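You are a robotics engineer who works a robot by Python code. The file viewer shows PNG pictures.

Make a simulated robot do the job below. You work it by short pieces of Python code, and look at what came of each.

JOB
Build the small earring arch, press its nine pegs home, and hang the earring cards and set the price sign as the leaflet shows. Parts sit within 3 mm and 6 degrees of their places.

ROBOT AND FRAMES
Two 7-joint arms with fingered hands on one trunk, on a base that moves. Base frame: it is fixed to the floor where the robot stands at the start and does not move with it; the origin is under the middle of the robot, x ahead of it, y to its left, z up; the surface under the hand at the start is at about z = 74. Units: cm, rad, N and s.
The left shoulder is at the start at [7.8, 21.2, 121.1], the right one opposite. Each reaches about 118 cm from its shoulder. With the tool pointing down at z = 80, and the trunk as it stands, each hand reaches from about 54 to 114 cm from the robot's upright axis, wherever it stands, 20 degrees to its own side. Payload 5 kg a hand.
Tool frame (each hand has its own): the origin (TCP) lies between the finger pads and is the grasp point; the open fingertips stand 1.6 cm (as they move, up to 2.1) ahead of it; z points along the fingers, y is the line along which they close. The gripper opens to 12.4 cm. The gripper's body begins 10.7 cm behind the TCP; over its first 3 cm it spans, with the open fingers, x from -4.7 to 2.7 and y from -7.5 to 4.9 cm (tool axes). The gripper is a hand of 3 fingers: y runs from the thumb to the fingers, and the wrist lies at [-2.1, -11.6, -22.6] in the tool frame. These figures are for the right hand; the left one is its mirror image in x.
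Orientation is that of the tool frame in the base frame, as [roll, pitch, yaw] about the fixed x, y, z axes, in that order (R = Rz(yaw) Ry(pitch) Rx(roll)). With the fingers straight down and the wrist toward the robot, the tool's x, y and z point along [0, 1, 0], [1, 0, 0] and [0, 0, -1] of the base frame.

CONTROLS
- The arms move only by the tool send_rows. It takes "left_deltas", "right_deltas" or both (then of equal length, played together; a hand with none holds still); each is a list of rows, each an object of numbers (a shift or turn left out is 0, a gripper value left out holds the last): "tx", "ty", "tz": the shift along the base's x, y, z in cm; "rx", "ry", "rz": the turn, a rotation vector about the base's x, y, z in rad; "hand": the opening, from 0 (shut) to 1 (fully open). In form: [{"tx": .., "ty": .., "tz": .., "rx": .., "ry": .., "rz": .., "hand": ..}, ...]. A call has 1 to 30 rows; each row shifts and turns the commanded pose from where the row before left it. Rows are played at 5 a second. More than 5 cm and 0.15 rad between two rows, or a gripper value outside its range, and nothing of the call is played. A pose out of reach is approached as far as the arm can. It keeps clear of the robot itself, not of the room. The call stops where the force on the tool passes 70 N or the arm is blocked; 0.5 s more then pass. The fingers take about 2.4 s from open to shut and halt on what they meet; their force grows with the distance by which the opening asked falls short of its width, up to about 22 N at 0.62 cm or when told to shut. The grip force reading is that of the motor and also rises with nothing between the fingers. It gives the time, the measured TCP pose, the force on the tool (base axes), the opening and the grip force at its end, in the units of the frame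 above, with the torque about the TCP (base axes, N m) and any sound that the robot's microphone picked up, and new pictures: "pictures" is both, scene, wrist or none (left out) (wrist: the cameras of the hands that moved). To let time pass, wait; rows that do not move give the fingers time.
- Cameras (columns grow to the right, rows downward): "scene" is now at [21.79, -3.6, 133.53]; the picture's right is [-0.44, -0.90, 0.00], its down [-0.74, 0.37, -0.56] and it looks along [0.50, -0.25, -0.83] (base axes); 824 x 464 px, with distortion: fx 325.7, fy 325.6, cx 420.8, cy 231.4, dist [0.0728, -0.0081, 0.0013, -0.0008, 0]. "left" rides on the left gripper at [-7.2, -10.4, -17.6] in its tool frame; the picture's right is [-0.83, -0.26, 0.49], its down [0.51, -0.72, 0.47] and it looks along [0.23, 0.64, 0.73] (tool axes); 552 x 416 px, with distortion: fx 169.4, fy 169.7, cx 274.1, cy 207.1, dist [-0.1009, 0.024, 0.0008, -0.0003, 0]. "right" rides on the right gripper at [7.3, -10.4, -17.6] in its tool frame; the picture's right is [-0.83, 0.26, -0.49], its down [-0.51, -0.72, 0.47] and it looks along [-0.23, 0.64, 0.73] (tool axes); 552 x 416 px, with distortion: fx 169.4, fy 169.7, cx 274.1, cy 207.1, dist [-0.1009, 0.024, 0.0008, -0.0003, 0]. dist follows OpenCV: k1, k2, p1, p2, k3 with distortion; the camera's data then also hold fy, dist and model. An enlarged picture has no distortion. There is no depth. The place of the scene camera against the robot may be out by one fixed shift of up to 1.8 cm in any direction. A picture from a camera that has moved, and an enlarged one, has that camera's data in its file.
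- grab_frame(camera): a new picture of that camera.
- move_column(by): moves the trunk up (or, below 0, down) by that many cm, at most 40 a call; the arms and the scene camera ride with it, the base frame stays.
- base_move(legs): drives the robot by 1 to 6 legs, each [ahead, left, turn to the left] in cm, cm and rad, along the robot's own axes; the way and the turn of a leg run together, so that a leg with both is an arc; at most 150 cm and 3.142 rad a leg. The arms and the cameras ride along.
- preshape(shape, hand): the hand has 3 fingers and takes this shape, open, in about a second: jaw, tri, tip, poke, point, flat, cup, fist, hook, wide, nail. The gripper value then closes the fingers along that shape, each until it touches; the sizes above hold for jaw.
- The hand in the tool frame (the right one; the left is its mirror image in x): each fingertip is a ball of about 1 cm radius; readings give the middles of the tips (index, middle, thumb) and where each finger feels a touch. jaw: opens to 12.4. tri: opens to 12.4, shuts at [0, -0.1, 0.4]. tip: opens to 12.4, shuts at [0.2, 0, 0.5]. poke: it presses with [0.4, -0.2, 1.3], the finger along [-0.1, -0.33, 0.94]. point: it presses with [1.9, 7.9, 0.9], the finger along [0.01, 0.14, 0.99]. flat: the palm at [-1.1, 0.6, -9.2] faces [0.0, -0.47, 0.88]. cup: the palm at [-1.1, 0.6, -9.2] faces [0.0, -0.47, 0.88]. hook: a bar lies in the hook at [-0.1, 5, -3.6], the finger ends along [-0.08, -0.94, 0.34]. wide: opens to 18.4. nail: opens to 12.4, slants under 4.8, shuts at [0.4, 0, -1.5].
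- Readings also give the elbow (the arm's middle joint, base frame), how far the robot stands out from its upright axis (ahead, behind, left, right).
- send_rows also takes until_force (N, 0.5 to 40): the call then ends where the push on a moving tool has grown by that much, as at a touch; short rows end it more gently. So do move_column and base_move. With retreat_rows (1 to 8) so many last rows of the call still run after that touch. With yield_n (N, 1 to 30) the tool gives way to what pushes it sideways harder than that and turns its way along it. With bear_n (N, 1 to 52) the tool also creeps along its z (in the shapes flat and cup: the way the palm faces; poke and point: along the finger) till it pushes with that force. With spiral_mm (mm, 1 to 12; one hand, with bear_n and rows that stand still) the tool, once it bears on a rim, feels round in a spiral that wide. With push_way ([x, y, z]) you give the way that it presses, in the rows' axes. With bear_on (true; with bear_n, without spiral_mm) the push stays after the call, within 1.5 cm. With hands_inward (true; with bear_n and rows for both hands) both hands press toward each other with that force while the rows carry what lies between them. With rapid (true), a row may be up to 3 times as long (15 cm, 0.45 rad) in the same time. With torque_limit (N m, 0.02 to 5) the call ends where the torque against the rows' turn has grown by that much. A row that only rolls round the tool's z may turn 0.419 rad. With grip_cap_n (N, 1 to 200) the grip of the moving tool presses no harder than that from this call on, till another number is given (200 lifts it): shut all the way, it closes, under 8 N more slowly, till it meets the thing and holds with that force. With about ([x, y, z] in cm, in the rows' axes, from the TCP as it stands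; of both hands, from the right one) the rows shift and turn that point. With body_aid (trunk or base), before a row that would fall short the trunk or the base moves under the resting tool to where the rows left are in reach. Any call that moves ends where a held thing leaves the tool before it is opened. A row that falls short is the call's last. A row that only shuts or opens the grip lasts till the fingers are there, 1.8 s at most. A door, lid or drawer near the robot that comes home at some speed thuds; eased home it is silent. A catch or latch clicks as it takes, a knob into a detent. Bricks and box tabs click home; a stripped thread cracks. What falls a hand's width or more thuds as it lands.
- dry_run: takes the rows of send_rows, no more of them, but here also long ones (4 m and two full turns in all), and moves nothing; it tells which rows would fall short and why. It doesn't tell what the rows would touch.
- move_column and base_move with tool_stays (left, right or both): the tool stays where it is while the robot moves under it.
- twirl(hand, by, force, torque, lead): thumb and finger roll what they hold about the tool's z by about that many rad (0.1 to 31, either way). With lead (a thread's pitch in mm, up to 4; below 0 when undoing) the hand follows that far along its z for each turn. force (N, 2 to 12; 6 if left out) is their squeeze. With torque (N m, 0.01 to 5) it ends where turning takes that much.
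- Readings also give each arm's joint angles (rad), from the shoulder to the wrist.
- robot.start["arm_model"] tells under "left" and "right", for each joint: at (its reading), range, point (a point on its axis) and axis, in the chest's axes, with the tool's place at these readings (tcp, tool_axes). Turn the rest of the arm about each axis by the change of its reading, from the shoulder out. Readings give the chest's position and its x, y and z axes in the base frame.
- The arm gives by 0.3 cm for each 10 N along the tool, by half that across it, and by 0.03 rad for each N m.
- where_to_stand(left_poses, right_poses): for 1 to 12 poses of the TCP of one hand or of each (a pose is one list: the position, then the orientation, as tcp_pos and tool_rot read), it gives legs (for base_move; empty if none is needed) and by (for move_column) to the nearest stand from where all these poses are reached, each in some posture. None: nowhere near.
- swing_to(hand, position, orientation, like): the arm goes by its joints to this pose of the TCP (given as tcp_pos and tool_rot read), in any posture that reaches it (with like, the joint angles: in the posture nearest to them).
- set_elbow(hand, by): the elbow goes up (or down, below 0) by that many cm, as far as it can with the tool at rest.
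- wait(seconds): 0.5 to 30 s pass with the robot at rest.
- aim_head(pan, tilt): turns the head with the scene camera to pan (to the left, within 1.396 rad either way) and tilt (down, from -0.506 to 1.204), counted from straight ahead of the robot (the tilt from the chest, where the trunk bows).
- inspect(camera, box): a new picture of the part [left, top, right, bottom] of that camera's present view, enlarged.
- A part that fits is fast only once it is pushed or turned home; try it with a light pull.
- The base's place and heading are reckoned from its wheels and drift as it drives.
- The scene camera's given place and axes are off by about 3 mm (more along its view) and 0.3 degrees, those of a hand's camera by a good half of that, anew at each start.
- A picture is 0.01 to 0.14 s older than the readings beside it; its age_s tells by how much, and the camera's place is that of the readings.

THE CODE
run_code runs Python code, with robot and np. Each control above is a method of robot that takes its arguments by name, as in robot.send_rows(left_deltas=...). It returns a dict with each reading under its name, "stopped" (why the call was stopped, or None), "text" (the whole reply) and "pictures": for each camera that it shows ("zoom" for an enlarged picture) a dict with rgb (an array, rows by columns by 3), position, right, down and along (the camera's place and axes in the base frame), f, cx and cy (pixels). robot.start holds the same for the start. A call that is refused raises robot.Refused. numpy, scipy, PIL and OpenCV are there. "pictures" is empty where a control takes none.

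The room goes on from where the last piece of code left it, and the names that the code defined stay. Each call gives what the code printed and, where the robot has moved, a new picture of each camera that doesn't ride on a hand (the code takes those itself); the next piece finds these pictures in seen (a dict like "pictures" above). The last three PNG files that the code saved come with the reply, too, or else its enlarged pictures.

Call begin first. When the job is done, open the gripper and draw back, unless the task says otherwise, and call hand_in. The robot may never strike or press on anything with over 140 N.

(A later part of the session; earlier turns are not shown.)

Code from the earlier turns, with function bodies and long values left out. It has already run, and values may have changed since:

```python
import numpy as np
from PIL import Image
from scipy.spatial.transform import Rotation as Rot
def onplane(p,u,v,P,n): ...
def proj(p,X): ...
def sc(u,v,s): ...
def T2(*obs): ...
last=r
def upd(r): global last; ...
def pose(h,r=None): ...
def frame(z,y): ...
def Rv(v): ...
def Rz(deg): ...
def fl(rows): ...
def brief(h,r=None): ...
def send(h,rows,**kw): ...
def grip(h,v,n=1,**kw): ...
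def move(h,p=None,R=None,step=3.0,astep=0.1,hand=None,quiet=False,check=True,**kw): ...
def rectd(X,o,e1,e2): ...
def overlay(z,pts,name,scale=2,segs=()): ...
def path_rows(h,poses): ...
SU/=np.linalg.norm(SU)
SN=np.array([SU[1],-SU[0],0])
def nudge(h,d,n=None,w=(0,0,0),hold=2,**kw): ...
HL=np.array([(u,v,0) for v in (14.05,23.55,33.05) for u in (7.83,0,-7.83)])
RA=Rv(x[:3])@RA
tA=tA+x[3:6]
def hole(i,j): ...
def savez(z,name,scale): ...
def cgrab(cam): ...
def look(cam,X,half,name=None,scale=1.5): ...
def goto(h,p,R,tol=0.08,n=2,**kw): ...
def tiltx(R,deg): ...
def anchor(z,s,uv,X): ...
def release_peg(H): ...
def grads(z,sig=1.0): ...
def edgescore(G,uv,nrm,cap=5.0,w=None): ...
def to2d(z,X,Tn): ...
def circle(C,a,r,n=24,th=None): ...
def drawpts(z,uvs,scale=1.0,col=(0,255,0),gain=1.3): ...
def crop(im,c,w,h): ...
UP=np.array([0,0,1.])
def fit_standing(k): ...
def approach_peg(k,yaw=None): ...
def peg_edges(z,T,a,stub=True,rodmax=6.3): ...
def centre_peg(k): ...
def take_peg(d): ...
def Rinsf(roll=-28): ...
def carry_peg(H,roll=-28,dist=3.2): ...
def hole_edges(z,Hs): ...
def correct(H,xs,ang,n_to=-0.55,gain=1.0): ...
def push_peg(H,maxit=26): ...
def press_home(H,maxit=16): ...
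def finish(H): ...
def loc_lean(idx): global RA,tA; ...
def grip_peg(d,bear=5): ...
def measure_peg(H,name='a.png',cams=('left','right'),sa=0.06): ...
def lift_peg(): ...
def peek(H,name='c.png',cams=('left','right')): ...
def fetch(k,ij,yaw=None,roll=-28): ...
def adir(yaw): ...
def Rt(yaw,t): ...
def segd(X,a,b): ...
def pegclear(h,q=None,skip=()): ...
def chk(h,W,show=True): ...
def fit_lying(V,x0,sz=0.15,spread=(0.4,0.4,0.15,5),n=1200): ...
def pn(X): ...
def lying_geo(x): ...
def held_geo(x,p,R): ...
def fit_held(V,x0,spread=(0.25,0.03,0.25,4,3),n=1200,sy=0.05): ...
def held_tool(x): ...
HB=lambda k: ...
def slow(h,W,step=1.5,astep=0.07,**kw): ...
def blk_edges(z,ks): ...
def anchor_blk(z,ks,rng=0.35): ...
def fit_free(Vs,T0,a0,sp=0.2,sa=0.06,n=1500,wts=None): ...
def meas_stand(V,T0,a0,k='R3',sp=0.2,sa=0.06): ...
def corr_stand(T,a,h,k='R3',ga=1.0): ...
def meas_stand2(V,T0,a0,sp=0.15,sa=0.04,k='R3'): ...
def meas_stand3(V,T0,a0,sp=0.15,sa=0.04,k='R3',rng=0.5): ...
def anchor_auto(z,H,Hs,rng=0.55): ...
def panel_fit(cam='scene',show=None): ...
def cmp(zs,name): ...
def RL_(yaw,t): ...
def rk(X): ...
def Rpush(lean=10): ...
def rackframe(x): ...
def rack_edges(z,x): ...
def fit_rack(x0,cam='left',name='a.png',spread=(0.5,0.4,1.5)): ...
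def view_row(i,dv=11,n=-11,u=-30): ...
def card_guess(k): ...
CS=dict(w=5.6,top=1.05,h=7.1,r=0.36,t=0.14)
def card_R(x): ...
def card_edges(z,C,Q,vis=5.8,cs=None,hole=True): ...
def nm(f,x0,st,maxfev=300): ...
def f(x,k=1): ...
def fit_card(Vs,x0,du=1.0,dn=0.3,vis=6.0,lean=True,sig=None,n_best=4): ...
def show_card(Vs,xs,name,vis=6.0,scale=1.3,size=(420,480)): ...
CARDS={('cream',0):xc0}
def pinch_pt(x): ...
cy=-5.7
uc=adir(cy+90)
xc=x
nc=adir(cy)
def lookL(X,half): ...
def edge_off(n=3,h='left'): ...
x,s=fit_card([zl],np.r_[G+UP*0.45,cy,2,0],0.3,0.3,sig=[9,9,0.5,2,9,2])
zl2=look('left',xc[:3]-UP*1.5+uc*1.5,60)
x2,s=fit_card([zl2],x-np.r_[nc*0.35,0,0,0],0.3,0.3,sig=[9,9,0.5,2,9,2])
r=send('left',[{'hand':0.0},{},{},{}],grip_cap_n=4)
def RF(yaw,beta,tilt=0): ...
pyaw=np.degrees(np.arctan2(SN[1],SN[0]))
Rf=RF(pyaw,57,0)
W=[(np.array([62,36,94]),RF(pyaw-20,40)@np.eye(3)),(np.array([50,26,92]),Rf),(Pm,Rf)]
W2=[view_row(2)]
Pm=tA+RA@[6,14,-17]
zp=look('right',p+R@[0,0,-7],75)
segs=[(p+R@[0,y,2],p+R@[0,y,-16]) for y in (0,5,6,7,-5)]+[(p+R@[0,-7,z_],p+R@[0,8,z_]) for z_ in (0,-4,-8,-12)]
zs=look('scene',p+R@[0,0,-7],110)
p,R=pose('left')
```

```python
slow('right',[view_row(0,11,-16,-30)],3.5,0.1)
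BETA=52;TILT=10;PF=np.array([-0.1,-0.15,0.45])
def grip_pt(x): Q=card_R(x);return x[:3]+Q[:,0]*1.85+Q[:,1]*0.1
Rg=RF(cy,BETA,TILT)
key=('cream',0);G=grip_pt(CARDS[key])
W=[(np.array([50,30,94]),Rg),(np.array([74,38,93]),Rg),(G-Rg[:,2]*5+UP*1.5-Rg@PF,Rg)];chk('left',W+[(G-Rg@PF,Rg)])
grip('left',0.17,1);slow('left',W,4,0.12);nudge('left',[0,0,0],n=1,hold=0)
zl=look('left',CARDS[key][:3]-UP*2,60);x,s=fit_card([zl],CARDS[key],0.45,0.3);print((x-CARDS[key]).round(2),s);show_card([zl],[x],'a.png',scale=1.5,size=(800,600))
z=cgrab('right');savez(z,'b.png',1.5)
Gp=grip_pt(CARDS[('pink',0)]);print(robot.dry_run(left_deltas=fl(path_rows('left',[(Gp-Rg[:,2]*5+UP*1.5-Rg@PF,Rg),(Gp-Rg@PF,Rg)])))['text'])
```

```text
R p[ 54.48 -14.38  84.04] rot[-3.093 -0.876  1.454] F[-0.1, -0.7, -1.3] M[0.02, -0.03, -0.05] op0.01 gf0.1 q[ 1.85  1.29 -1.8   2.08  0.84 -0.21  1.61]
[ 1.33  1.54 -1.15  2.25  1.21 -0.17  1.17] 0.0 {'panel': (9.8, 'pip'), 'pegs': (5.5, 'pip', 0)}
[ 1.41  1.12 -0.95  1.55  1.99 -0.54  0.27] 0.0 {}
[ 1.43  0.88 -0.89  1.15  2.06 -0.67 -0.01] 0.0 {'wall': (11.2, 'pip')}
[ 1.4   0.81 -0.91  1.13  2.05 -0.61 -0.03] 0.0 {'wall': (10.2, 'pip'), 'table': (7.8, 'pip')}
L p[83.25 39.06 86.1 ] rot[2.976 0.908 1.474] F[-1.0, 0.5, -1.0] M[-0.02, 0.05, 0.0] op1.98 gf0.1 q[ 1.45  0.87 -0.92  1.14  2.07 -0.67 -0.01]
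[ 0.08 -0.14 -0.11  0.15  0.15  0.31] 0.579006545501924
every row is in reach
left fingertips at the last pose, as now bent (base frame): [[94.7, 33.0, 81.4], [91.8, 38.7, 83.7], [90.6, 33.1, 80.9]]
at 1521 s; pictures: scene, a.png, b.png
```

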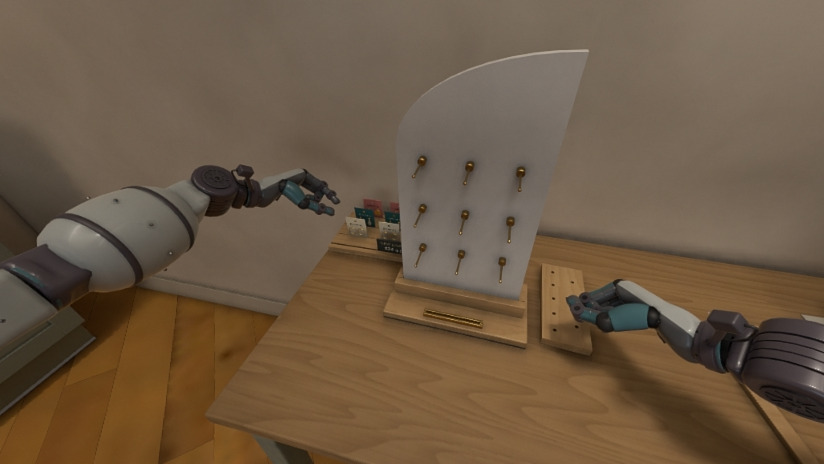

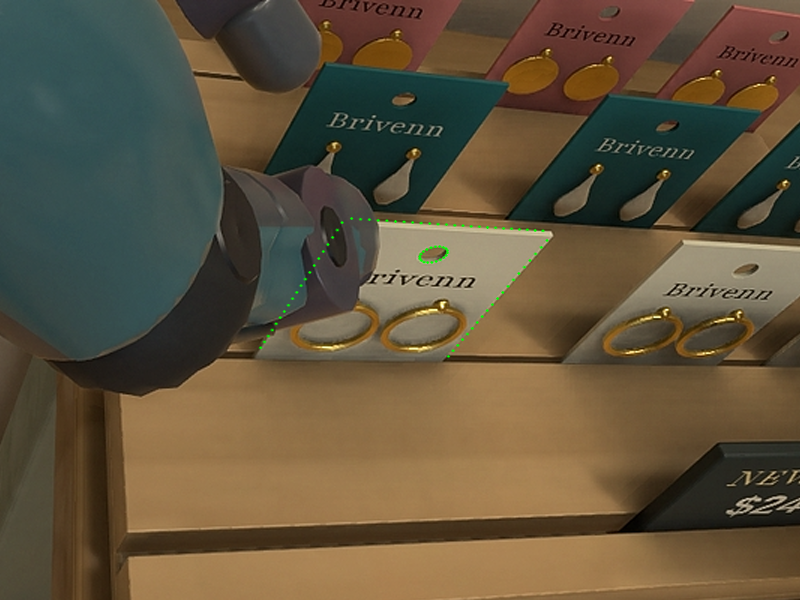

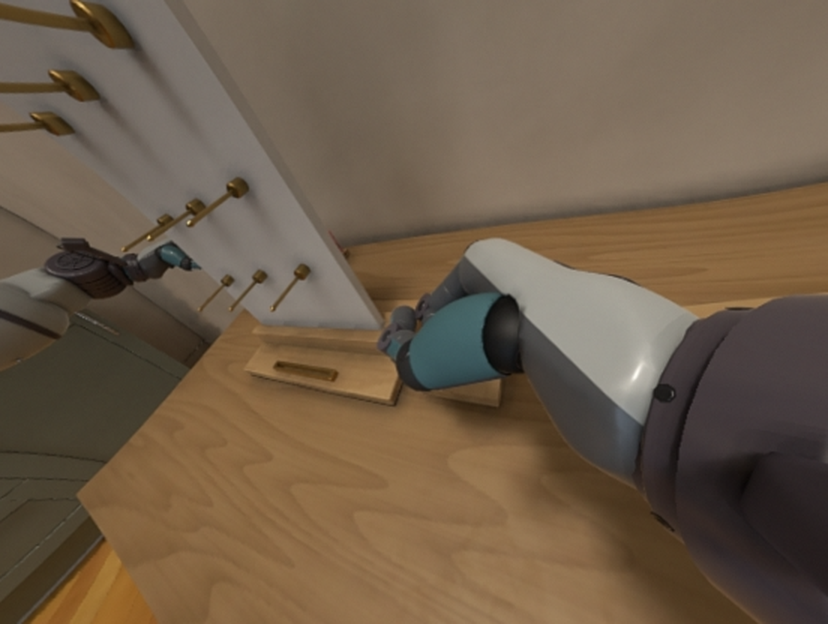

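```python
G=grip_pt(x);CARDS[key]=x
r=move('left',G-Rg[:,2]*3-Rg@PF,Rg,step=1.0,quiet=True)
r=goto('left',G-Rg@PF,Rg,step=0.6,until_force=2);brief('left')
r=send('left',[{'hand':0.1},{'hand':0.06},{'hand':0.0},{},{},{}],grip_cap_n=6);brief('left');print(r['left_fingertips'])
r=nudge('left',[0,0,0.6],n=3,hold=1);brief('left');print(r['left_fingertips'])
zs=look('scene',x[:3],40,'a.png',1.2);zl=look('left',x[:3]-UP*2,60,'b.png',1.5)
```

```text
L p[83.74 35.35 81.33] rot[2.977 0.91  1.476] F[-0.5, 0.4, -0.5] M[0.02, -0.02, -0.02] op1.98 gf0.0 q[ 1.41  0.81 -0.92  1.12  2.06 -0.61 -0.04]
L p[83.73 35.34 81.32] rot[2.973 0.909 1.476] F[-0.3, 0.2, -0.6] M[0.05, 0.03, -0.01] op0.0 gf6.0 q[ 1.41  0.81 -0.92  1.12  2.06 -0.61 -0.03] left_touch:[[-0.3, -0.1, 0.43], None, [0.05, -0.23, 0.37]]
[[-0.41, 0.75, 0.53], [1.29, -0.44, -6.68], [-0.03, -0.99, 0.38]]
L p[83.79 35.34 81.97] rot[2.973 0.909 1.476] F[0.5, 0.4, -0.2] M[0.01, 0.05, 0.01] op0.0 gf5.9 q[ 1.43  0.82 -0.95  1.12  2.07 -0.6  -0.03] left_touch:[[-0.28, 0.06, 0.44], None, [-0.03, -0.1, 0.49]]
[[-0.32, 0.73, 0.58], [1.11, -0.44, -7.04], [-0.03, -0.99, 0.38]]
at 1528 s; pictures: scene, a.png, b.png
```

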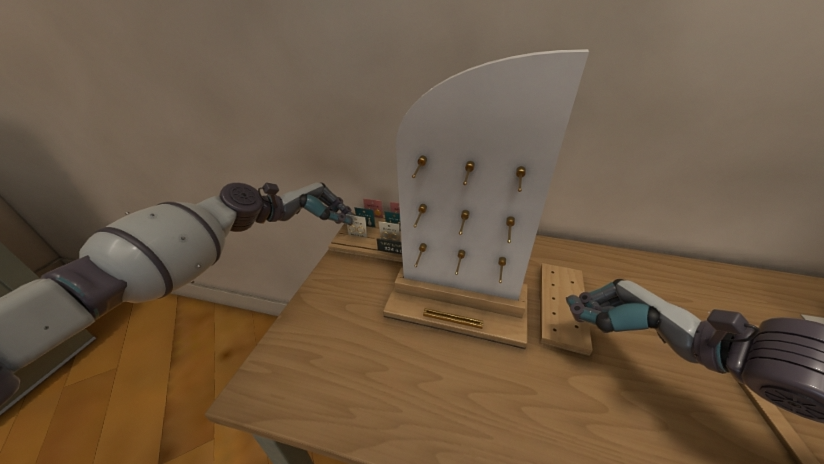

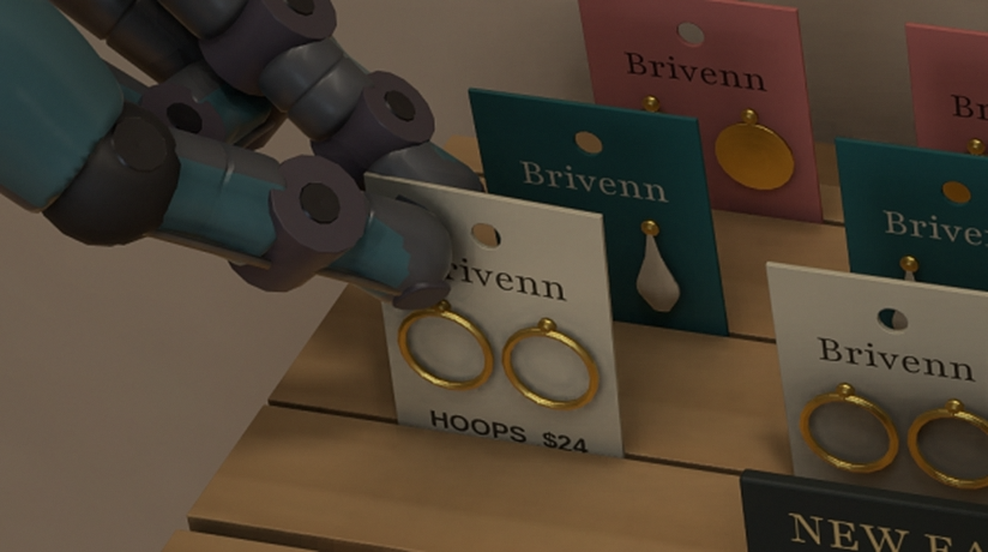

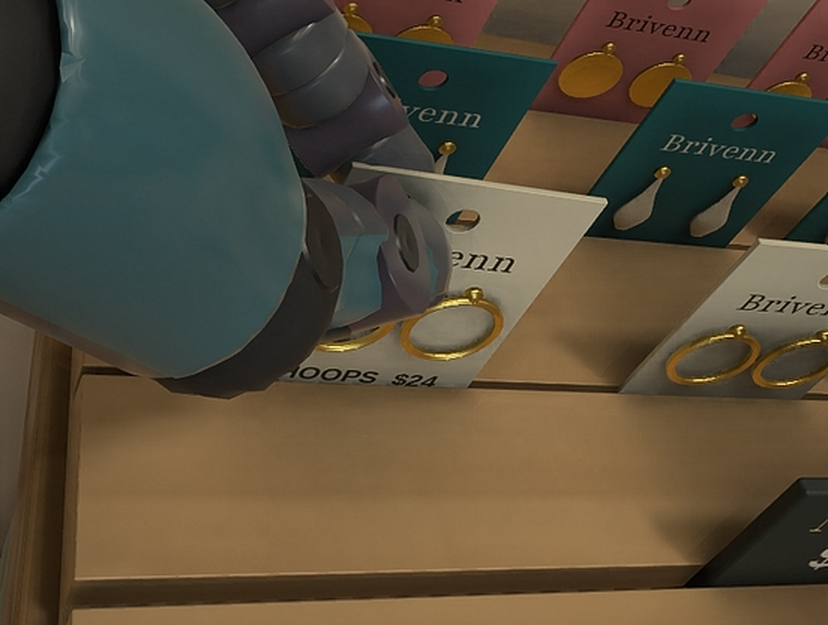

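```python
r=nudge('left',[0,0,1.2],n=5,hold=1);brief('left')
r=nudge('left',[0,0,7.5],n=5,hold=1)
p,R=pose('left');xg=x.copy();xg[:3]=p+R@PF-(card_R(x)[:,0]*1.85+card_R(x)[:,1]*0.1)
zl=look('left',xg[:3]-UP*2.5,60);zs=look('scene',xg[:3]-UP*2,40)
CS['h']=7.5
xl,s=fit_card([zl],xg,0.3,0.15,vis=6.5,sig=[0.3,0.3,0.3,10,10,6]);print((xl-xg).round(2),s);show_card([zl,zs],[xl],'a.png',vis=7.5,size=(520,520))
```

```text
L p[83.8  35.39 83.02] rot[2.973 0.909 1.476] F[0.1, -1.1, -0.6] M[0.04, 0.01, 0.02] op0.0 gf5.8 q[ 1.44  0.83 -0.95  1.14  2.06 -0.6  -0.  ] left_touch:[[-0.21, 0.04, 0.4], None, [-0.27, -0.07, 0.57]]
[-0.18  0.09 -0.01 -4.64 -6.45  3.34] 0.5746091000471907
at 1531 s; pictures: scene, a.png
```

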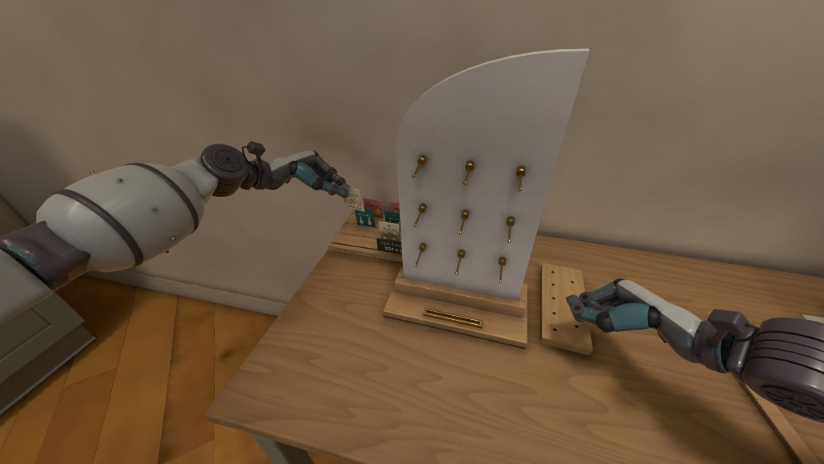

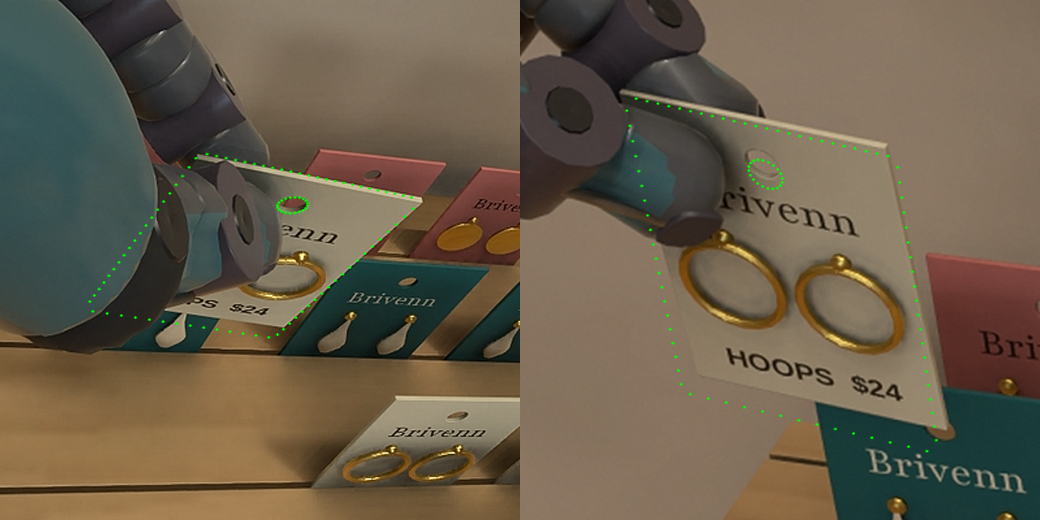

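```python
G1=grads(zl,1.0)
def f(y):
    cs=dict(CS);cs['h']=y[6];return -edgescore(G1,*card_edges(zl,y[:3],card_R(y),y[6],cs),cap=4.0)+0.01*(((y[:6]-xl)/[.2,.2,.2,3,3,3])**2).sum()
b=min((nm(f,np.r_[xl,h0],[.03,.03,.03,.5,.5,.5,.05],600) for h0 in (6.8,7.0,7.2)),key=lambda s:s.fun);print(b.x.round(2),b.fun);CS['h']=round(b.x[6],2);xl=b.x[:6]
def to_tool(x):
    p,R=pose('left');return R.T@(x[:3]-p),R.T@card_R(x)
def from_tool(ct):
    p,R=pose('left');Q=R@ct[1];M=Q@np.array([[0,0,1],[1,0,0],[0,1,0.]]).T;e=Rot.from_matrix(M).as_euler('ZYX',degrees=True);return np.r_[p+R@ct[0],e]
CT=to_tool(xl);print(CT[0].round(2),CT[1].round(2),from_tool(CT).round(2))
Rh=RF(pyaw,BETA,TILT)
def hang_pose(i,j,n,ct): return hole(i,j)+RA[:,2]*n-Rh@ct[0],Rh
p,R=pose('left')
W=[(np.array([74,34,92]),R),(np.array([54,29,92]),Rh),hang_pose(0,0,-13,CT),hang_pose(0,2,-13,CT)];chk('left',W);slow('left',W,3.5,0.1)
zr=look('right',hole(0,2)-SN*6,45,'a.png',1.5);zs=look('scene',hole(0,2)-SN*7,45,'b.png',1.2)
```

```text
[ 83.35  33.21  90.32 -11.22 -10.27   2.2    7.44] -0.5814990583543972
[-1.12 -0.56  1.93] [[ 0.58 -0.79 -0.2 ]
 [ 0.23 -0.08  0.97]
 [-0.78 -0.61  0.13]] [ 83.35  33.21  90.32 -11.22 -10.27   2.2 ]
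[ 1.48  1.1  -1.06  1.59  1.91 -0.47  0.37] 0.0 {}
[ 1.38  1.43 -1.18  2.13  1.45 -0.21  0.9 ] 0.0 {}
[ 1.16  1.19 -0.94  2.24  0.72 -0.46  1.53] 0.0 {'panel': (6.3, 'pip'), 'pegs': (4.7, 'pip', 0)}
[ 1.15  0.82 -0.95  2.3   0.43 -0.82  1.67] 0.0 {'panel': (6.2, 'pip'), 'pegs': (0.9, 'pip', 0)}
L p[50.65  1.24 90.5 ] rot[2.97  0.901 1.433] F[-0.7, 0.0, -0.8] M[-0.01, -0.01, 0.02] op0.0 gf5.8 q[ 1.15  0.82 -0.96  2.29  0.43 -0.82  1.66] left_touch:[[-0.2, 0.07, 0.38], None, [-0.18, -0.12, 0.52]]
at 1535 s; pictures: scene, a.png, b.png
```

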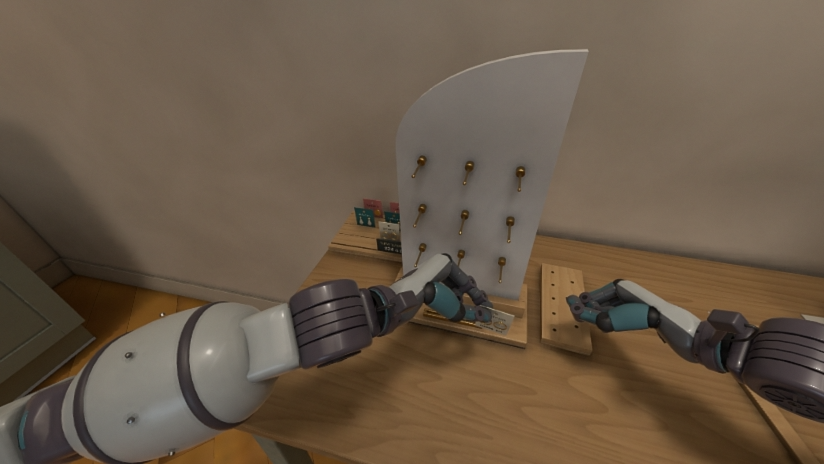

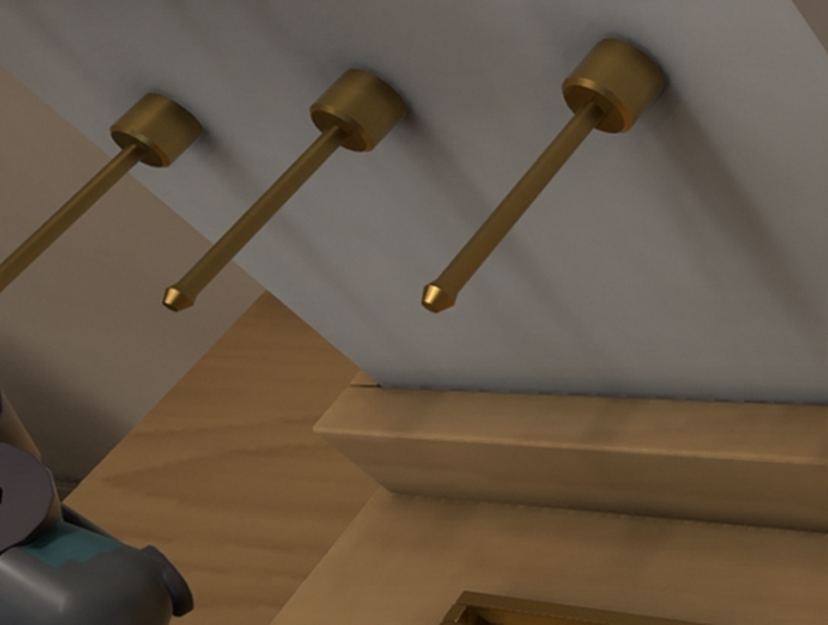

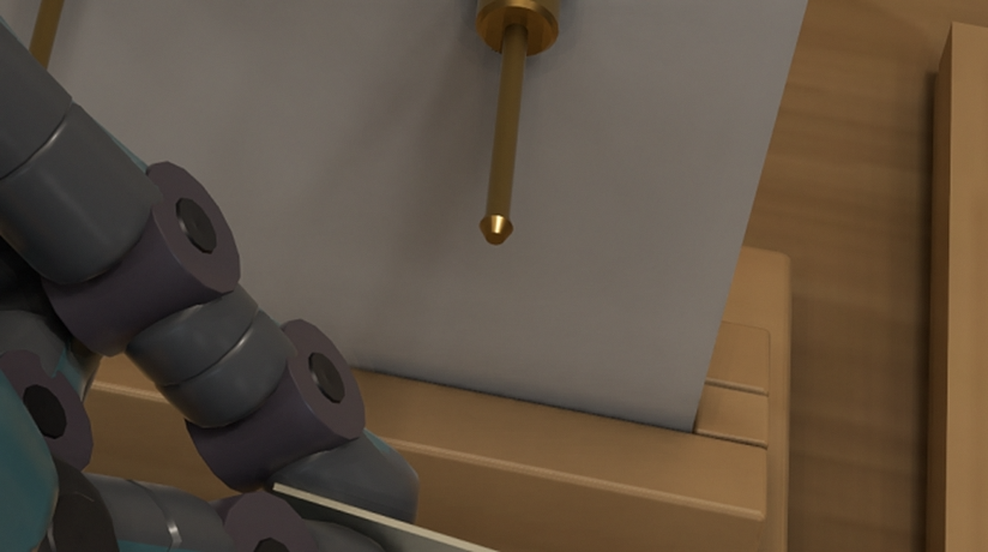

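```python
def peg_model(z,Hh):
    a=RA[:,2];T=Hh+a*0.9;v=T-a*4-z['position'];v/=np.linalg.norm(v);n=np.cross(a,v);n/=np.linalg.norm(n);X=[];Tn=[];Wt=[]
    for r_,s0,s1,k,w in [(0.69,1.0,2.0,5,0.5),(0.2,2.4,4.6,8,0.6),(0.2,4.7,6.35,10,1.0)]:
        for sg in (-1,1): s=np.linspace(s0,s1,k);X.append(T-s[:,None]*a+sg*r_*n);Tn.append(np.tile(a,(k,1)));Wt+=[w]*k
    for s,r_,k,w in [(2.15,0.6,16,0.5),(6.95,0.16,8,1.5),(6.72,0.27,10,1.5)]:
        c,t=circle(T-s*a,a,r_,k);X.append(c);Tn.append(t);Wt+=[w]*k
    return to2d(z,np.vstack(X),np.vstack(Tn))+(np.array(Wt),)
def anchor_peg(z,Hh,rng=0.7):
    G=grads(z,1.0);G2=grads(z,2.0);uv,nr,w=peg_model(z,Hh);tip=Hh-RA[:,2]*6.05;ppc=z['f']/((tip-z['position'])@z['along'])
    g=np.arange(-rng*ppc,rng*ppc,2.0);f=lambda x,GG=G:-edgescore(GG,uv+np.array(x),nr,4.0,w)
    c=sorted((f((a,b),G2),a,b) for a in g for b in g)[:4]
    s=min((nm(f,np.array(b[1:]),[.8,.8],80) for b in c),key=lambda s:s.fun)
    zz,e=anchor(z,1,proj(z,[tip])[0]+s.x,tip);return zz,e,-s.fun
HFC={'scene':42,'right':42,'left':52}
def meas_card(Hh,x0,cams=('scene','right','left'),name='a.png',sig=(0.4,0.4,0.4,6,6,4),rng=0.7):
    A=[]
    for c in cams:
        z=look(c,(Hh-RA[:,2]*4+x0[:3]-UP*2.5)/2,HFC[c]+(14 if c=='scene' else 8));z,e,s=anchor_peg(z,Hh,rng);print(c,(RA.T@e).round(2),round(s,2),end='; ');A.append(z)
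    G=[(v,grads(v,1.0),grads(v,3.0)) for v in A];x0=np.array(x0);sig=np.array(sig)
    def f(x,k=1): return -np.mean([edgescore(g[k],*card_edges(g[0],x[:3],card_R(x),CS['h']),cap=4.0 if k==1 else 2.0) for g in G])+0.004*(((x-x0)/sig)**2).sum()
    rg=np.random.default_rng(0);c=[x0+rg.normal(0,1,6)*sig*0.5 for i in range(500)];c.sort(key=lambda x:f(x,2));res=[]
    for y in c[:4]:
        y=nm(lambda x:f(x,2),y,[.1,.1,.1,1.5,1.5,1.5],250).x;res.append(nm(f,y,[.05,.05,.05,.7,.7,.7],400))
    b=min(res,key=lambda s:s.fun);x=b.x;d=RA.T@(x[:3]-Hh)
    print('\nhole u,v,n',d.round(2),'yaw',round(x[3]-pyaw,1),'lean',round(x[4],1),'roll',round(x[5],1),'score',round(-b.fun,2))
    Image.fromarray(np.hstack([crop(drawpts(v,[card_edges(v,x[:3],card_R(x),CS['h'])[0],peg_model(v,Hh)[0][::2]],s_),proj(v,[x[:3]-UP*1.0])[0]*s_,420,500) for v,s_ in zip(A,[{'scene':1.3,'right':1.3,'left':1.3}[c] for c in cams])])).save(name)
    return x,d
H=hole(0,2)
for c,z in (('scene',zs),('right',zr)): print(c,(RA.T@anchor_peg(z,H)[1]).round(2))
goto('left',*hang_pose(0,2,-8.5,CT),step=1.0,until_force=2.5);brief('left')
xm,d=meas_card(H,from_tool(CT))
```

```text
scene [-0.01  0.    0.  ]
right [-0.03 -0.17 -0.12]
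L p[54.9   0.76 90.55] rot[2.964 0.911 1.437] F[-0.2, -0.4, 0.3] M[0.04, 0.0, -0.03] op0.0 gf6.3 q[ 1.21  0.78 -0.98  2.2   0.48 -0.78  1.64] left_touch:[[-0.16, 0.02, 0.5], None, [-0.23, -0.11, 0.48]]
scene [0.   0.01 0.01] 0.56; right [-0.02 -0.16 -0.14] 0.59; left [0.13 0.01 0.1 ] 0.67; 
hole u,v,n [ 0.3   0.29 -8.59] yaw -4.9 lean -11.4 roll 2.8 score 0.59
at 1537 s; pictures: scene, a.png
```

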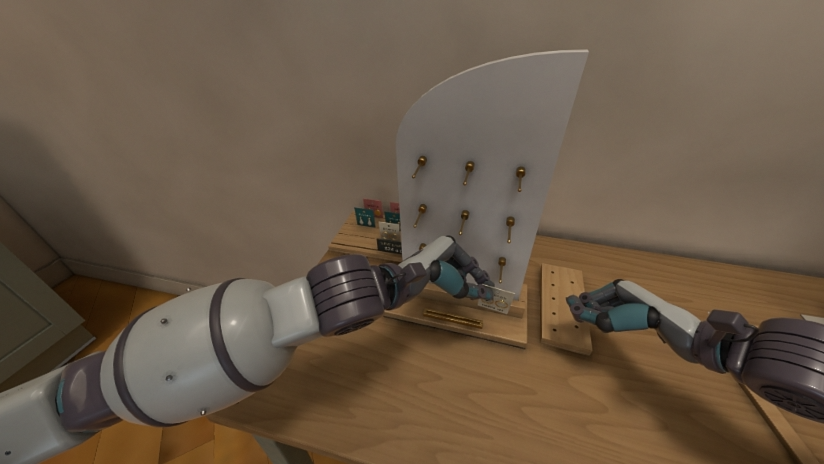

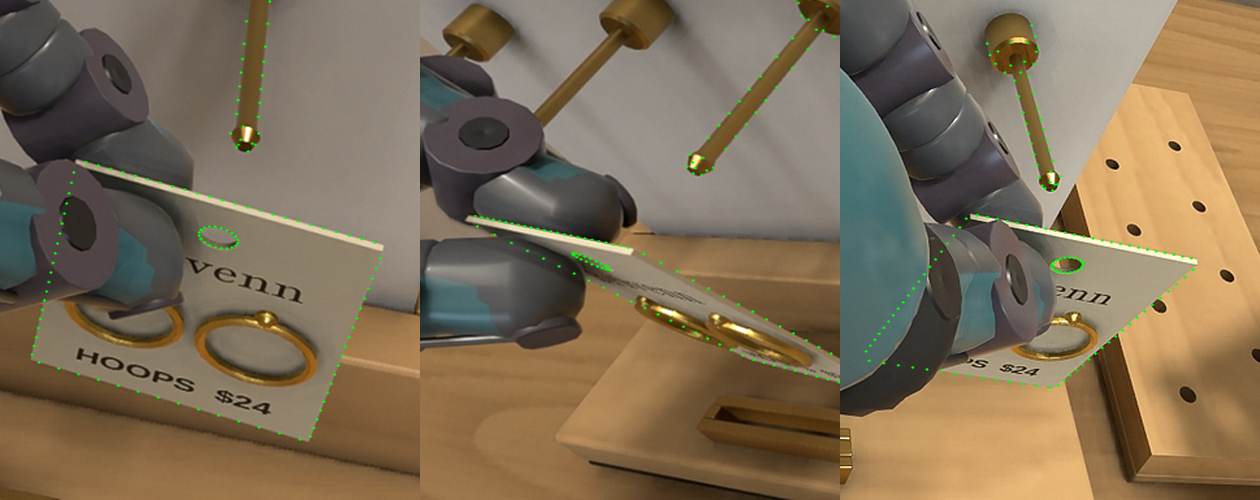

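```python
HANDL=[('idx',[(-0.4,0.73,0.55,.95),(-0.5,1.45,-1.25,1.1),(-0.9,2.4,-4.24,1.2),(-1.4,3.7,-9.63,1.4),(-0.8,-4,-15,2.0)]),
 ('mid',[(1.25,-0.4,-6.7,.9),(1.35,-0.07,-4.64,1.1),(1.4,3.6,-3.7,1.2),(1.3,3.9,-9.6,1.4),(1.8,-4,-15,2.0)]),
 ('thb',[(0,-1,.38,1.0),(-0.2,-2.26,-2.03,1.15),(-0.5,-3.84,-6,1.4),(-0.8,-3.5,-11,2.4)])]
def hand_clear(p,R):
    out={'panel':(9,''),'peg':(9,'')}
    for nm_,ch in HANDL:
        ch=np.array(ch)
        for a,b in zip(ch[:-1],ch[1:]):
            for s in np.linspace(0,1,9):
                c=a+(b-a)*s;X=RA.T@(p+R@c[:3]-tA)
                if abs(X[0])<13.5: out['panel']=min(out['panel'],(round(-X[2]-c[3],2),nm_))
                for k in range(9): out['peg']=min(out['peg'],(round(segd(X,HL[k],HL[k]-[0,0,6.05])-c[3]-0.25,2),nm_,k))
    return out
def aim_card(x,Hh,n,dyaw=0,dlean=0,droll=0,v=0.0):
    p,R=pose('left');Q=Rz(dyaw)@Rv(SU*np.radians(dlean))@Rv(SN*np.radians(droll))
    return Hh+RA@[0,v,n]+Q@(p-x[:3]),Q@R
for dy,dl in [(0,0),(5,6),(7,6),(5,3)]:
    for n in (-4.8,-4.2): print(dy,dl,n,hand_clear(*aim_card(xm,H,n,dy,dl)))
```

```text
0 0 -4.8 {'panel': (np.float64(0.44), 'mid'), 'peg': (np.float64(0.21), 'idx', 2)}
0 0 -4.2 {'panel': (np.float64(-0.16), 'mid'), 'peg': (np.float64(0.21), 'idx', 2)}
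5 6 -4.8 {'panel': (np.float64(0.86), 'mid'), 'peg': (np.float64(0.25), 'thb', 2)}
5 6 -4.2 {'panel': (np.float64(0.26), 'mid'), 'peg': (np.float64(0.25), 'thb', 2)}
7 6 -4.8 {'panel': (np.float64(1.09), 'mid'), 'peg': (np.float64(0.2), 'mid', 1)}
7 6 -4.2 {'panel': (np.float64(0.49), 'mid'), 'peg': (np.float64(0.2), 'mid', 1)}
5 3 -4.8 {'panel': (np.float64(0.92), 'mid'), 'peg': (np.float64(0.26), 'thb', 2)}
5 3 -4.2 {'panel': (np.float64(0.32), 'mid'), 'peg': (np.float64(0.26), 'thb', 2)}
at 1537 s; pictures: none, as the robot has not moved
```

```python
def step_card(x,Hh,n,dyaw=0,dlean=0,droll=0,v=0.0,**kw):
    p,R=pose('left');pn_,Rn=aim_card(x,Hh,n,dyaw,dlean,droll,v);w=Rot.from_matrix(Rn@R.T).as_rotvec();ct=to_tool(x)
    r=nudge('left',pn_-p,w=w,n=max(2,int(np.ceil(np.linalg.norm(pn_-p)/0.45))),hold=2,**kw);return ct
CT=step_card(xm,H,-6.7,5,5,0);brief('left')
xm,d=meas_card(H,from_tool(CT),sig=(0.25,0.25,0.25,3,3,3));print(hand_clear(*pose('left')))
```

```text
L p[56.56  0.29 90.39] rot[3.102 0.909 1.631] F[0.3, -0.8, 0.3] M[0.0, 0.01, 0.01] op0.0 gf6.2 q[ 1.23  0.73 -0.96  2.17  0.48 -0.91  1.7 ] left_touch:[[-0.2, -0.04, 0.51], None, [-0.24, -0.05, 0.49]]
scene [ 0.02 -0.03 -0.03] 0.43; right [ 0.04 -0.17 -0.28] 0.53; left [-0.01  0.01  0.01] 0.56; 
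hole u,v,n [ 0.06  0.1  -6.86] yaw 0.1 lean -6.9 roll 2.3 score 0.46
{'panel': (np.float64(2.78), 'mid'), 'peg': (np.float64(0.34), 'idx', 2)}
at 1538 s; pictures: scene, a.png
```

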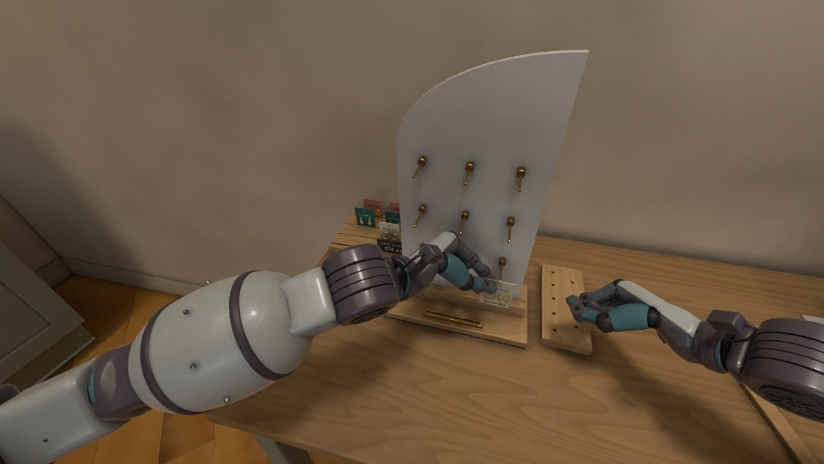

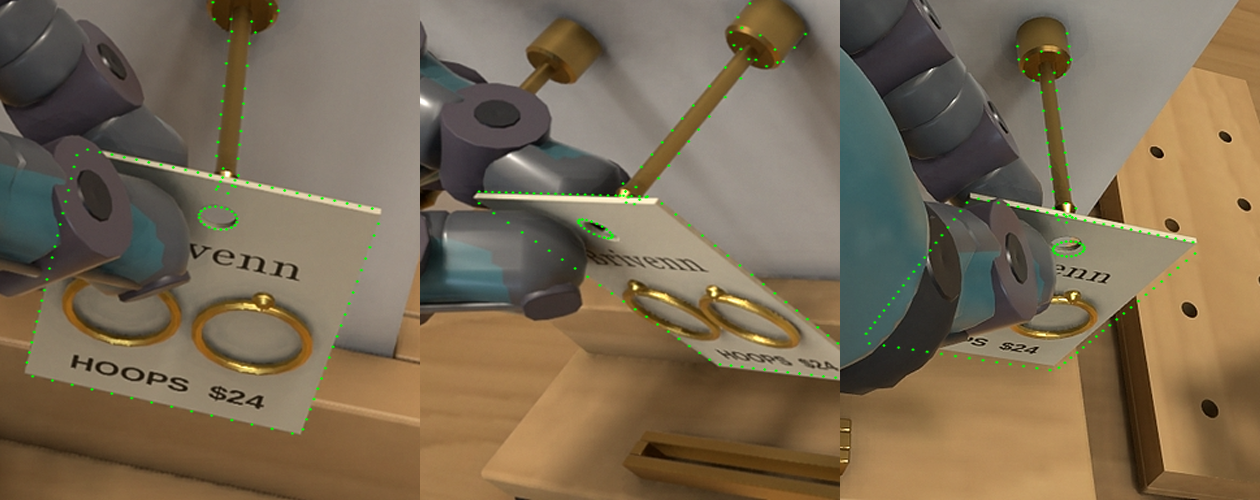

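```python
ct=to_tool(xm)
r=nudge('left',RA@[-0.04,-0.05,0.3],n=1,hold=0)
r=nudge('left',RA@[0,0,1.3],n=7,hold=2,until_force=2.5);brief('left')
def peekc(Hh,name='a.png',cams=('scene','right','left')):
    ims=[]
    for c in cams:
        z=look(c,Hh-RA[:,2]*4.5-UP*1.5,HFC[c]+8);ims.append(crop(drawpts(z,[],1.3),proj(z,[Hh-RA[:,2]*4.8-UP*1.0])[0]*1.3,420,500))
    Image.fromarray(np.hstack(ims)).save(name)
peekc(H)
```

```text
L p[57.99  0.1  90.34] rot[3.102 0.909 1.631] F[0.0, -0.5, 0.3] M[0.05, 0.0, -0.02] op0.0 gf5.8 q[ 1.24  0.71 -0.96  2.14  0.5  -0.9   1.69] left_touch:[[-0.22, 0.03, 0.48], None, [-0.22, -0.09, 0.52]]
at 1541 s; pictures: scene, a.png
```

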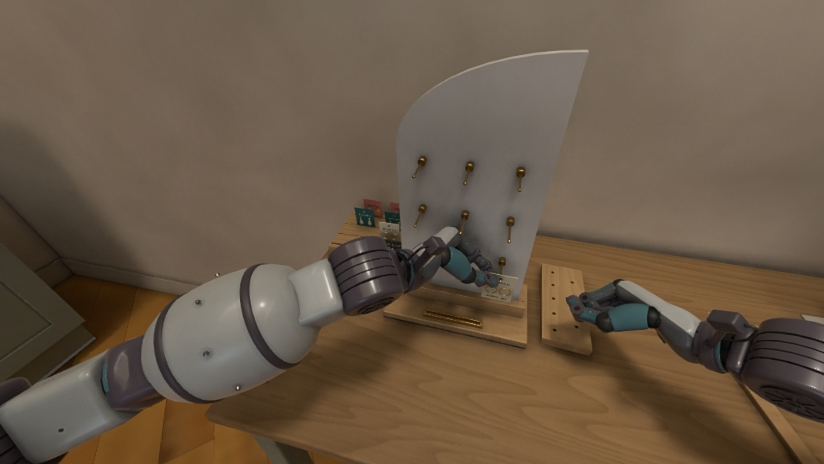

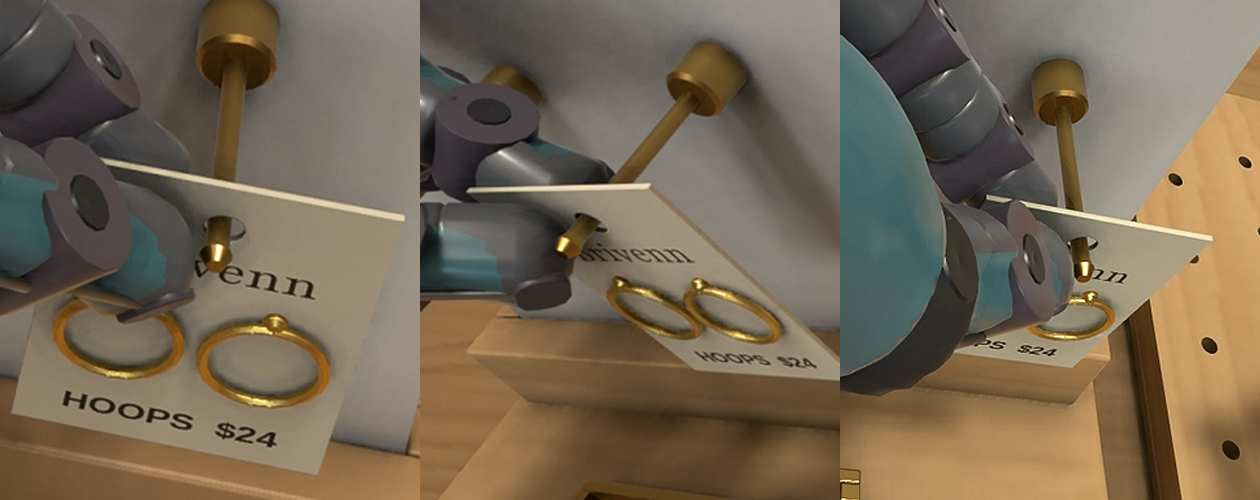

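```python
def hand_clear2(p,R,op,cards):
    out={'panel':(9,''),'peg':(9,''),'card':(9,'')}
    for nm_,ch in HANDL:
        ch=np.array(ch)
        if nm_=='idx': ch[:4,1]+=op/2*np.array([1,0.85,0.55,0]);ch=np.vstack([ch[0]+[0,0.7,0.75,-0.55],ch])
        if nm_=='thb': ch[:3,1]-=op/2*np.array([1,0.8,0.4]);ch=np.vstack([ch[0]+[0,-0.85,0.6,-0.55],ch])
        for a,b in zip(ch[:-1],ch[1:]):
            for s in np.linspace(0,1,9):
                c=a+(b-a)*s;X=RA.T@(p+R@c[:3]-tA)
                if abs(X[0])<13.5: out['panel']=min(out['panel'],(round(float(-X[2]-c[3]),2),nm_))
                for k in range(9): out['peg']=min(out['peg'],(round(float(segd(X,HL[k],HL[k]-[0,0,6.05])-c[3]-0.25),2),nm_,k))
                for k,n in cards: out['card']=min(out['card'],(round(float(rectd(X,HL[k]+[-2.74,-6.55,n],np.array([5.48,0,0]),np.array([0,7.45,0]))-c[3]-0.07),2),nm_,k))
    return out
p,R=pose('left');p1=p+RA@[0,-0.1,0.6];ax=RA@[np.sin(np.radians(BETA)),np.cos(np.radians(BETA)),0]
RET=[(0,0),(1.2,-0.05),(2.2,-0.3),(2.7,-0.65),(3.2,-1.2),(3.5,-2.2),(3.6,-4),(3.6,-8.5)]
for s,dn in RET: print(s,dn,hand_clear2(p1+ax*s+RA[:,2]*dn,R,1.1,[(2,-4.5)]))
```

```text
0 0 {'panel': (0.74, 'mid'), 'peg': (0.2, 'thb', 2), 'card': (0.3, 'idx', 2)}
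1.2 -0.05 {'panel': (0.79, 'mid'), 'peg': (0.42, 'mid', 1), 'card': (0.25, 'idx', 2)}
2.2 -0.3 {'panel': (1.04, 'mid'), 'peg': (0.8, 'mid', 3), 'card': (0.24, 'idx', 2)}
2.7 -0.65 {'panel': (1.39, 'mid'), 'peg': (0.6, 'mid', 3), 'card': (0.38, 'idx', 2)}
3.2 -1.2 {'panel': (1.94, 'mid'), 'peg': (0.37, 'mid', 3), 'card': (0.72, 'idx', 2)}
3.5 -2.2 {'panel': (2.94, 'mid'), 'peg': (0.57, 'mid', 3), 'card': (0.97, 'idx', 2)}
3.6 -4 {'panel': (4.74, 'mid'), 'peg': (1.34, 'mid', 3), 'card': (1.95, 'idx', 2)}
3.6 -8.5 {'panel': (9, ''), 'peg': (4.27, 'mid', 1), 'card': (6.08, 'idx', 2)}
at 1541 s; pictures: none, as the robot has not moved
```

```python
def release_card(adv):
    r=nudge('left',RA@[0,-0.1,adv],n=max(1,int(adv/0.2)),hold=1,until_force=2.5)
    if r['stopped']: brief('left')
    r=send('left',[{'hand':0.04},{},{'hand':0.06},{'hand':0.09},{},{},{},{}]);print('op',r['left_opening'],r.get('left_touch'))
    rows=[];prev=np.zeros(3)
    for s,dn in RET[1:]:
        q=ax*s+RA[:,2]*dn;d=q-prev;prev=q;n=int(np.ceil(np.linalg.norm(d)/(0.4 if dn>-2.5 else 1.2)));rows+=[dict(tx=d[0]/n,ty=d[1]/n,tz=d[2]/n)]*n
    r=send('left',rows+[{}],until_force=3);brief('left')
release_card(0.55)
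upd(robot.wait(seconds=2))
def hung(i,j,n0=-4.5,name='a.png',cams=('scene','right')):
    Hh=hole(i,j);return meas_card(Hh,np.r_[Hh+RA@[0,-0.14,n0],pyaw,0,0],cams=cams,name=name,sig=(0.6,0.25,0.15,10,5,3))
xh_,d=hung(0,2,cams=('scene','right','left'))
```

```text
op 1.18 [None, [1.91, 4.72, -3.72], None]
L p[50.32  3.87 92.5 ] rot[3.1   0.91  1.631] F[-1.2, -0.8, -0.5] M[-0.04, -0.02, 0.02] op1.19 gf0.0 q[ 1.17  0.86 -0.92  2.35  0.47 -0.94  1.77]
scene [0.02 0.08 0.08] 0.42; right [-0.03 -0.1  -0.04] 0.46; left [0.19 0.1  0.21] 0.47; 
hole u,v,n [-0.13 -0.1  -4.72] yaw -1.2 lean -1.2 roll 2.2 score 0.63
at 1552 s; pictures: scene, a.png
```

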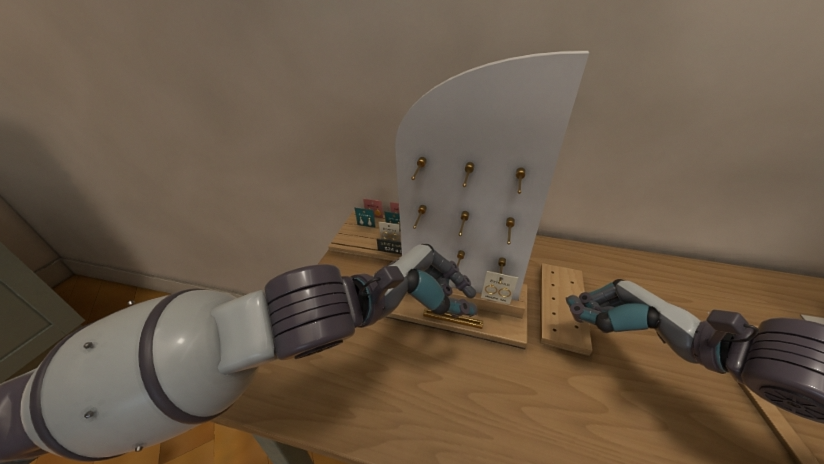

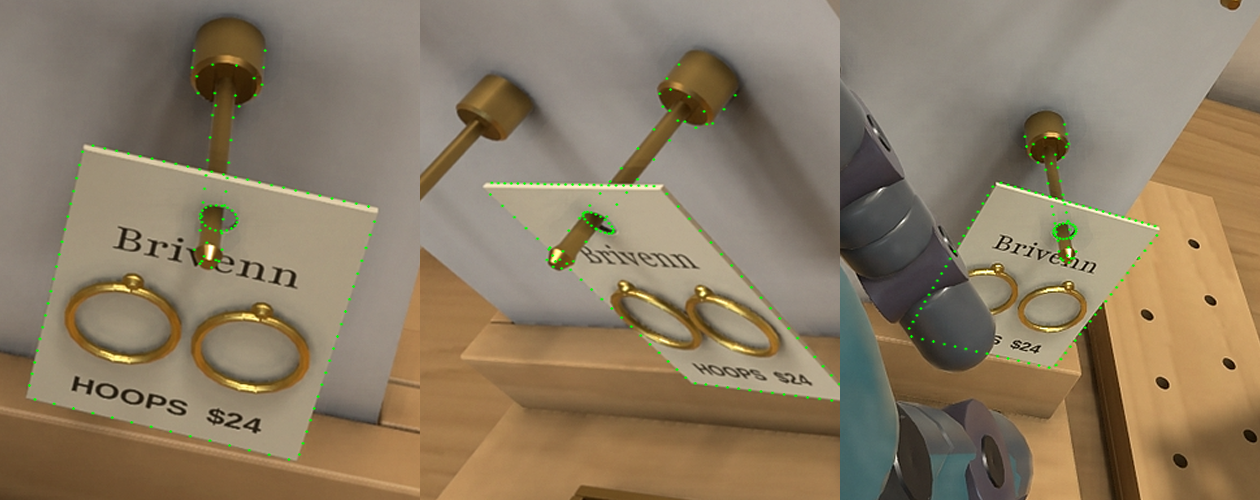

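```python
CT0=CT
Rh=Rz(5)@Rv(SU*np.radians(5))@RF(pyaw,BETA,TILT)
def pick_card(key,vis=4.0):
    p,R=pose('left');G=grip_pt(CARDS[key]);W=[]
    if p[0]<70:
        q=RA.T@(p-tA);assert q[2]<-11.5
        W=[(tA+RA@[22,max(q[1],15),-13],Rh),(np.array([74,36,max(94,min(p[2],100))]),Rg)]
    W+=[(G-Rg[:,2]*5+UP*5-Rg@PF,Rg),(G-Rg[:,2]*5+UP*1.5-Rg@PF,Rg)];chk('left',W,show=False)
    grip('left',0.17,1);slow('left',W,4,0.12);nudge('left',[0,0,0],n=1,hold=0)
    zl=look('left',CARDS[key][:3]-UP*2,60);x,s=fit_card([zl],CARDS[key],0.9,0.3,vis=vis,sig=[9,9,0.15,1.5,4,1.0]);print('card',key,(x-CARDS[key]).round(2),round(s,2))
    show_card([zl],[x],'b.png',vis=vis,scale=1.3,size=(600,450));CARDS[key]=x;assert s>0.38
    G=grip_pt(x)
    r=move('left',G-Rg[:,2]*3-Rg@PF,Rg,step=1.0,quiet=True)
    r=goto('left',G-Rg@PF,Rg,step=0.6,until_force=2.5)
    assert np.linalg.norm(pose('left')[0]+Rg@PF-G)<0.4
    r=send('left',[{'hand':0.1},{'hand':0.06},{'hand':0.0},{},{},{}],grip_cap_n=6)
    r=nudge('left',[0,0,1.8],n=8,hold=1);brief('left');assert np.linalg.norm(r['left_wrist_force'])<2.6
    r=nudge('left',[0,0,7.8],n=5,hold=1)
    xg=from_tool(CT0);zl=look('left',xg[:3]-UP*2.5,60)
    xl,s=fit_card([zl],xg,0.45,0.0,vis=CS['h'],sig=[0.3,0.3,0.3,3,3,5]);print('in hand',(xl-xg).round(2),round(s,2));show_card([zl],[xl],'c.png',vis=CS['h'],size=(520,450));assert s>0.33
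    return to_tool(xl)
def carry_card(i,j,ct):
    p,R=pose('left');zz=max(92,hole(i,j)[2])
    W=[(np.array([min(p[0],80),max(p[1],33),92.5]),R),(np.array([70,34,(92+zz)/2]),R),(np.array([54,29,zz]),Rh),hang_pose(i,0,-13.5,ct)]+([hang_pose(i,j,-13.5,ct)] if j else [])
    slow('left',W,3.5,0.1)
    goto('left',*hang_pose(i,j,-8.6,ct),step=1.0,until_force=2.5)
    Hh=hole(i,j);xm,d=meas_card(Hh,from_tool(ct))
    ct=step_card(xm,Hh,-7.7,float(np.clip(pyaw-xm[3],-4,4)),float(np.clip(-6.5-xm[4],-3,3)),0)
    xm,d=meas_card(Hh,from_tool(ct),sig=(0.2,0.2,0.2,2,2,2));print(hand_clear(*aim_card(xm,Hh,-4.8)))
    return xm,d
def thread_card(i,j,xm,d):
    r=nudge('left',RA@[-d[0],-d[1],-6.6-d[2]],n=3,hold=1)
    r=nudge('left',RA@[0,0,1.4],n=8,hold=2,until_force=2.5);brief('left');peekc(hole(i,j))
CT=pick_card(('pink',0));xm,d=carry_card(0,1,CT)
```

```text
L p[92.53 37.35 85.9 ] rot[2.966 0.908 1.471] F[-0.2, 0.6, 0.6] M[-0.01, 0.03, -0.02] op2.04 gf0.0 q[ 1.58  0.59 -0.78  0.69  1.96 -0.83 -0.16]
card ('pink', 0) [ 0.25 -0.2  -0.    0.34 -0.16  0.42] 0.49
L p[93.11 33.36 83.12] rot[2.958 0.901 1.469] F[-0.6, -0.6, -0.1] M[0.0, -0.02, -0.01] op0.0 gf5.8 q[ 1.56  0.55 -0.8   0.7   1.96 -0.77 -0.17] left_touch:[[-0.27, 0.01, 0.41], None, [-0.15, -0.05, 0.43]]
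in hand [-0.04 -0.16  0.07 -0.29  1.02 -1.39] 0.5
L p[50.98  9.09 90.03] rot[3.119 0.898 1.643] F[-0.5, -0.7, -0.7] M[0.0, 0.01, -0.01] op0.0 gf5.9 q[ 1.14  0.99 -0.91  2.33  0.54 -0.8   1.74] left_touch:[[-0.25, -0.05, 0.53], None, [-0.26, -0.18, 0.47]]
scene [-0.25  0.12  0.16] 0.37; right [-0.05 -0.08  0.04] 0.47; left [-0.2   0.28  0.2 ] 0.42; 
hole u,v,n [-0.15 -0.08 -8.37] yaw 0.1 lean -4.4 roll 1.5 score 0.56
scene [-0.24  0.12  0.15] 0.37; right [-0.05 -0.09  0.05] 0.47; left [-0.17  0.2   0.12] 0.44; 
hole u,v,n [ 0.02 -0.01 -7.79] yaw -0.0 lean -6.5 roll 1.5 score 0.56
{'panel': (np.float64(1.07), 'mid'), 'peg': (np.float64(0.07), 'mid', 0)}
at 1575 s; pictures: scene, b.png, c.png, a.png
```

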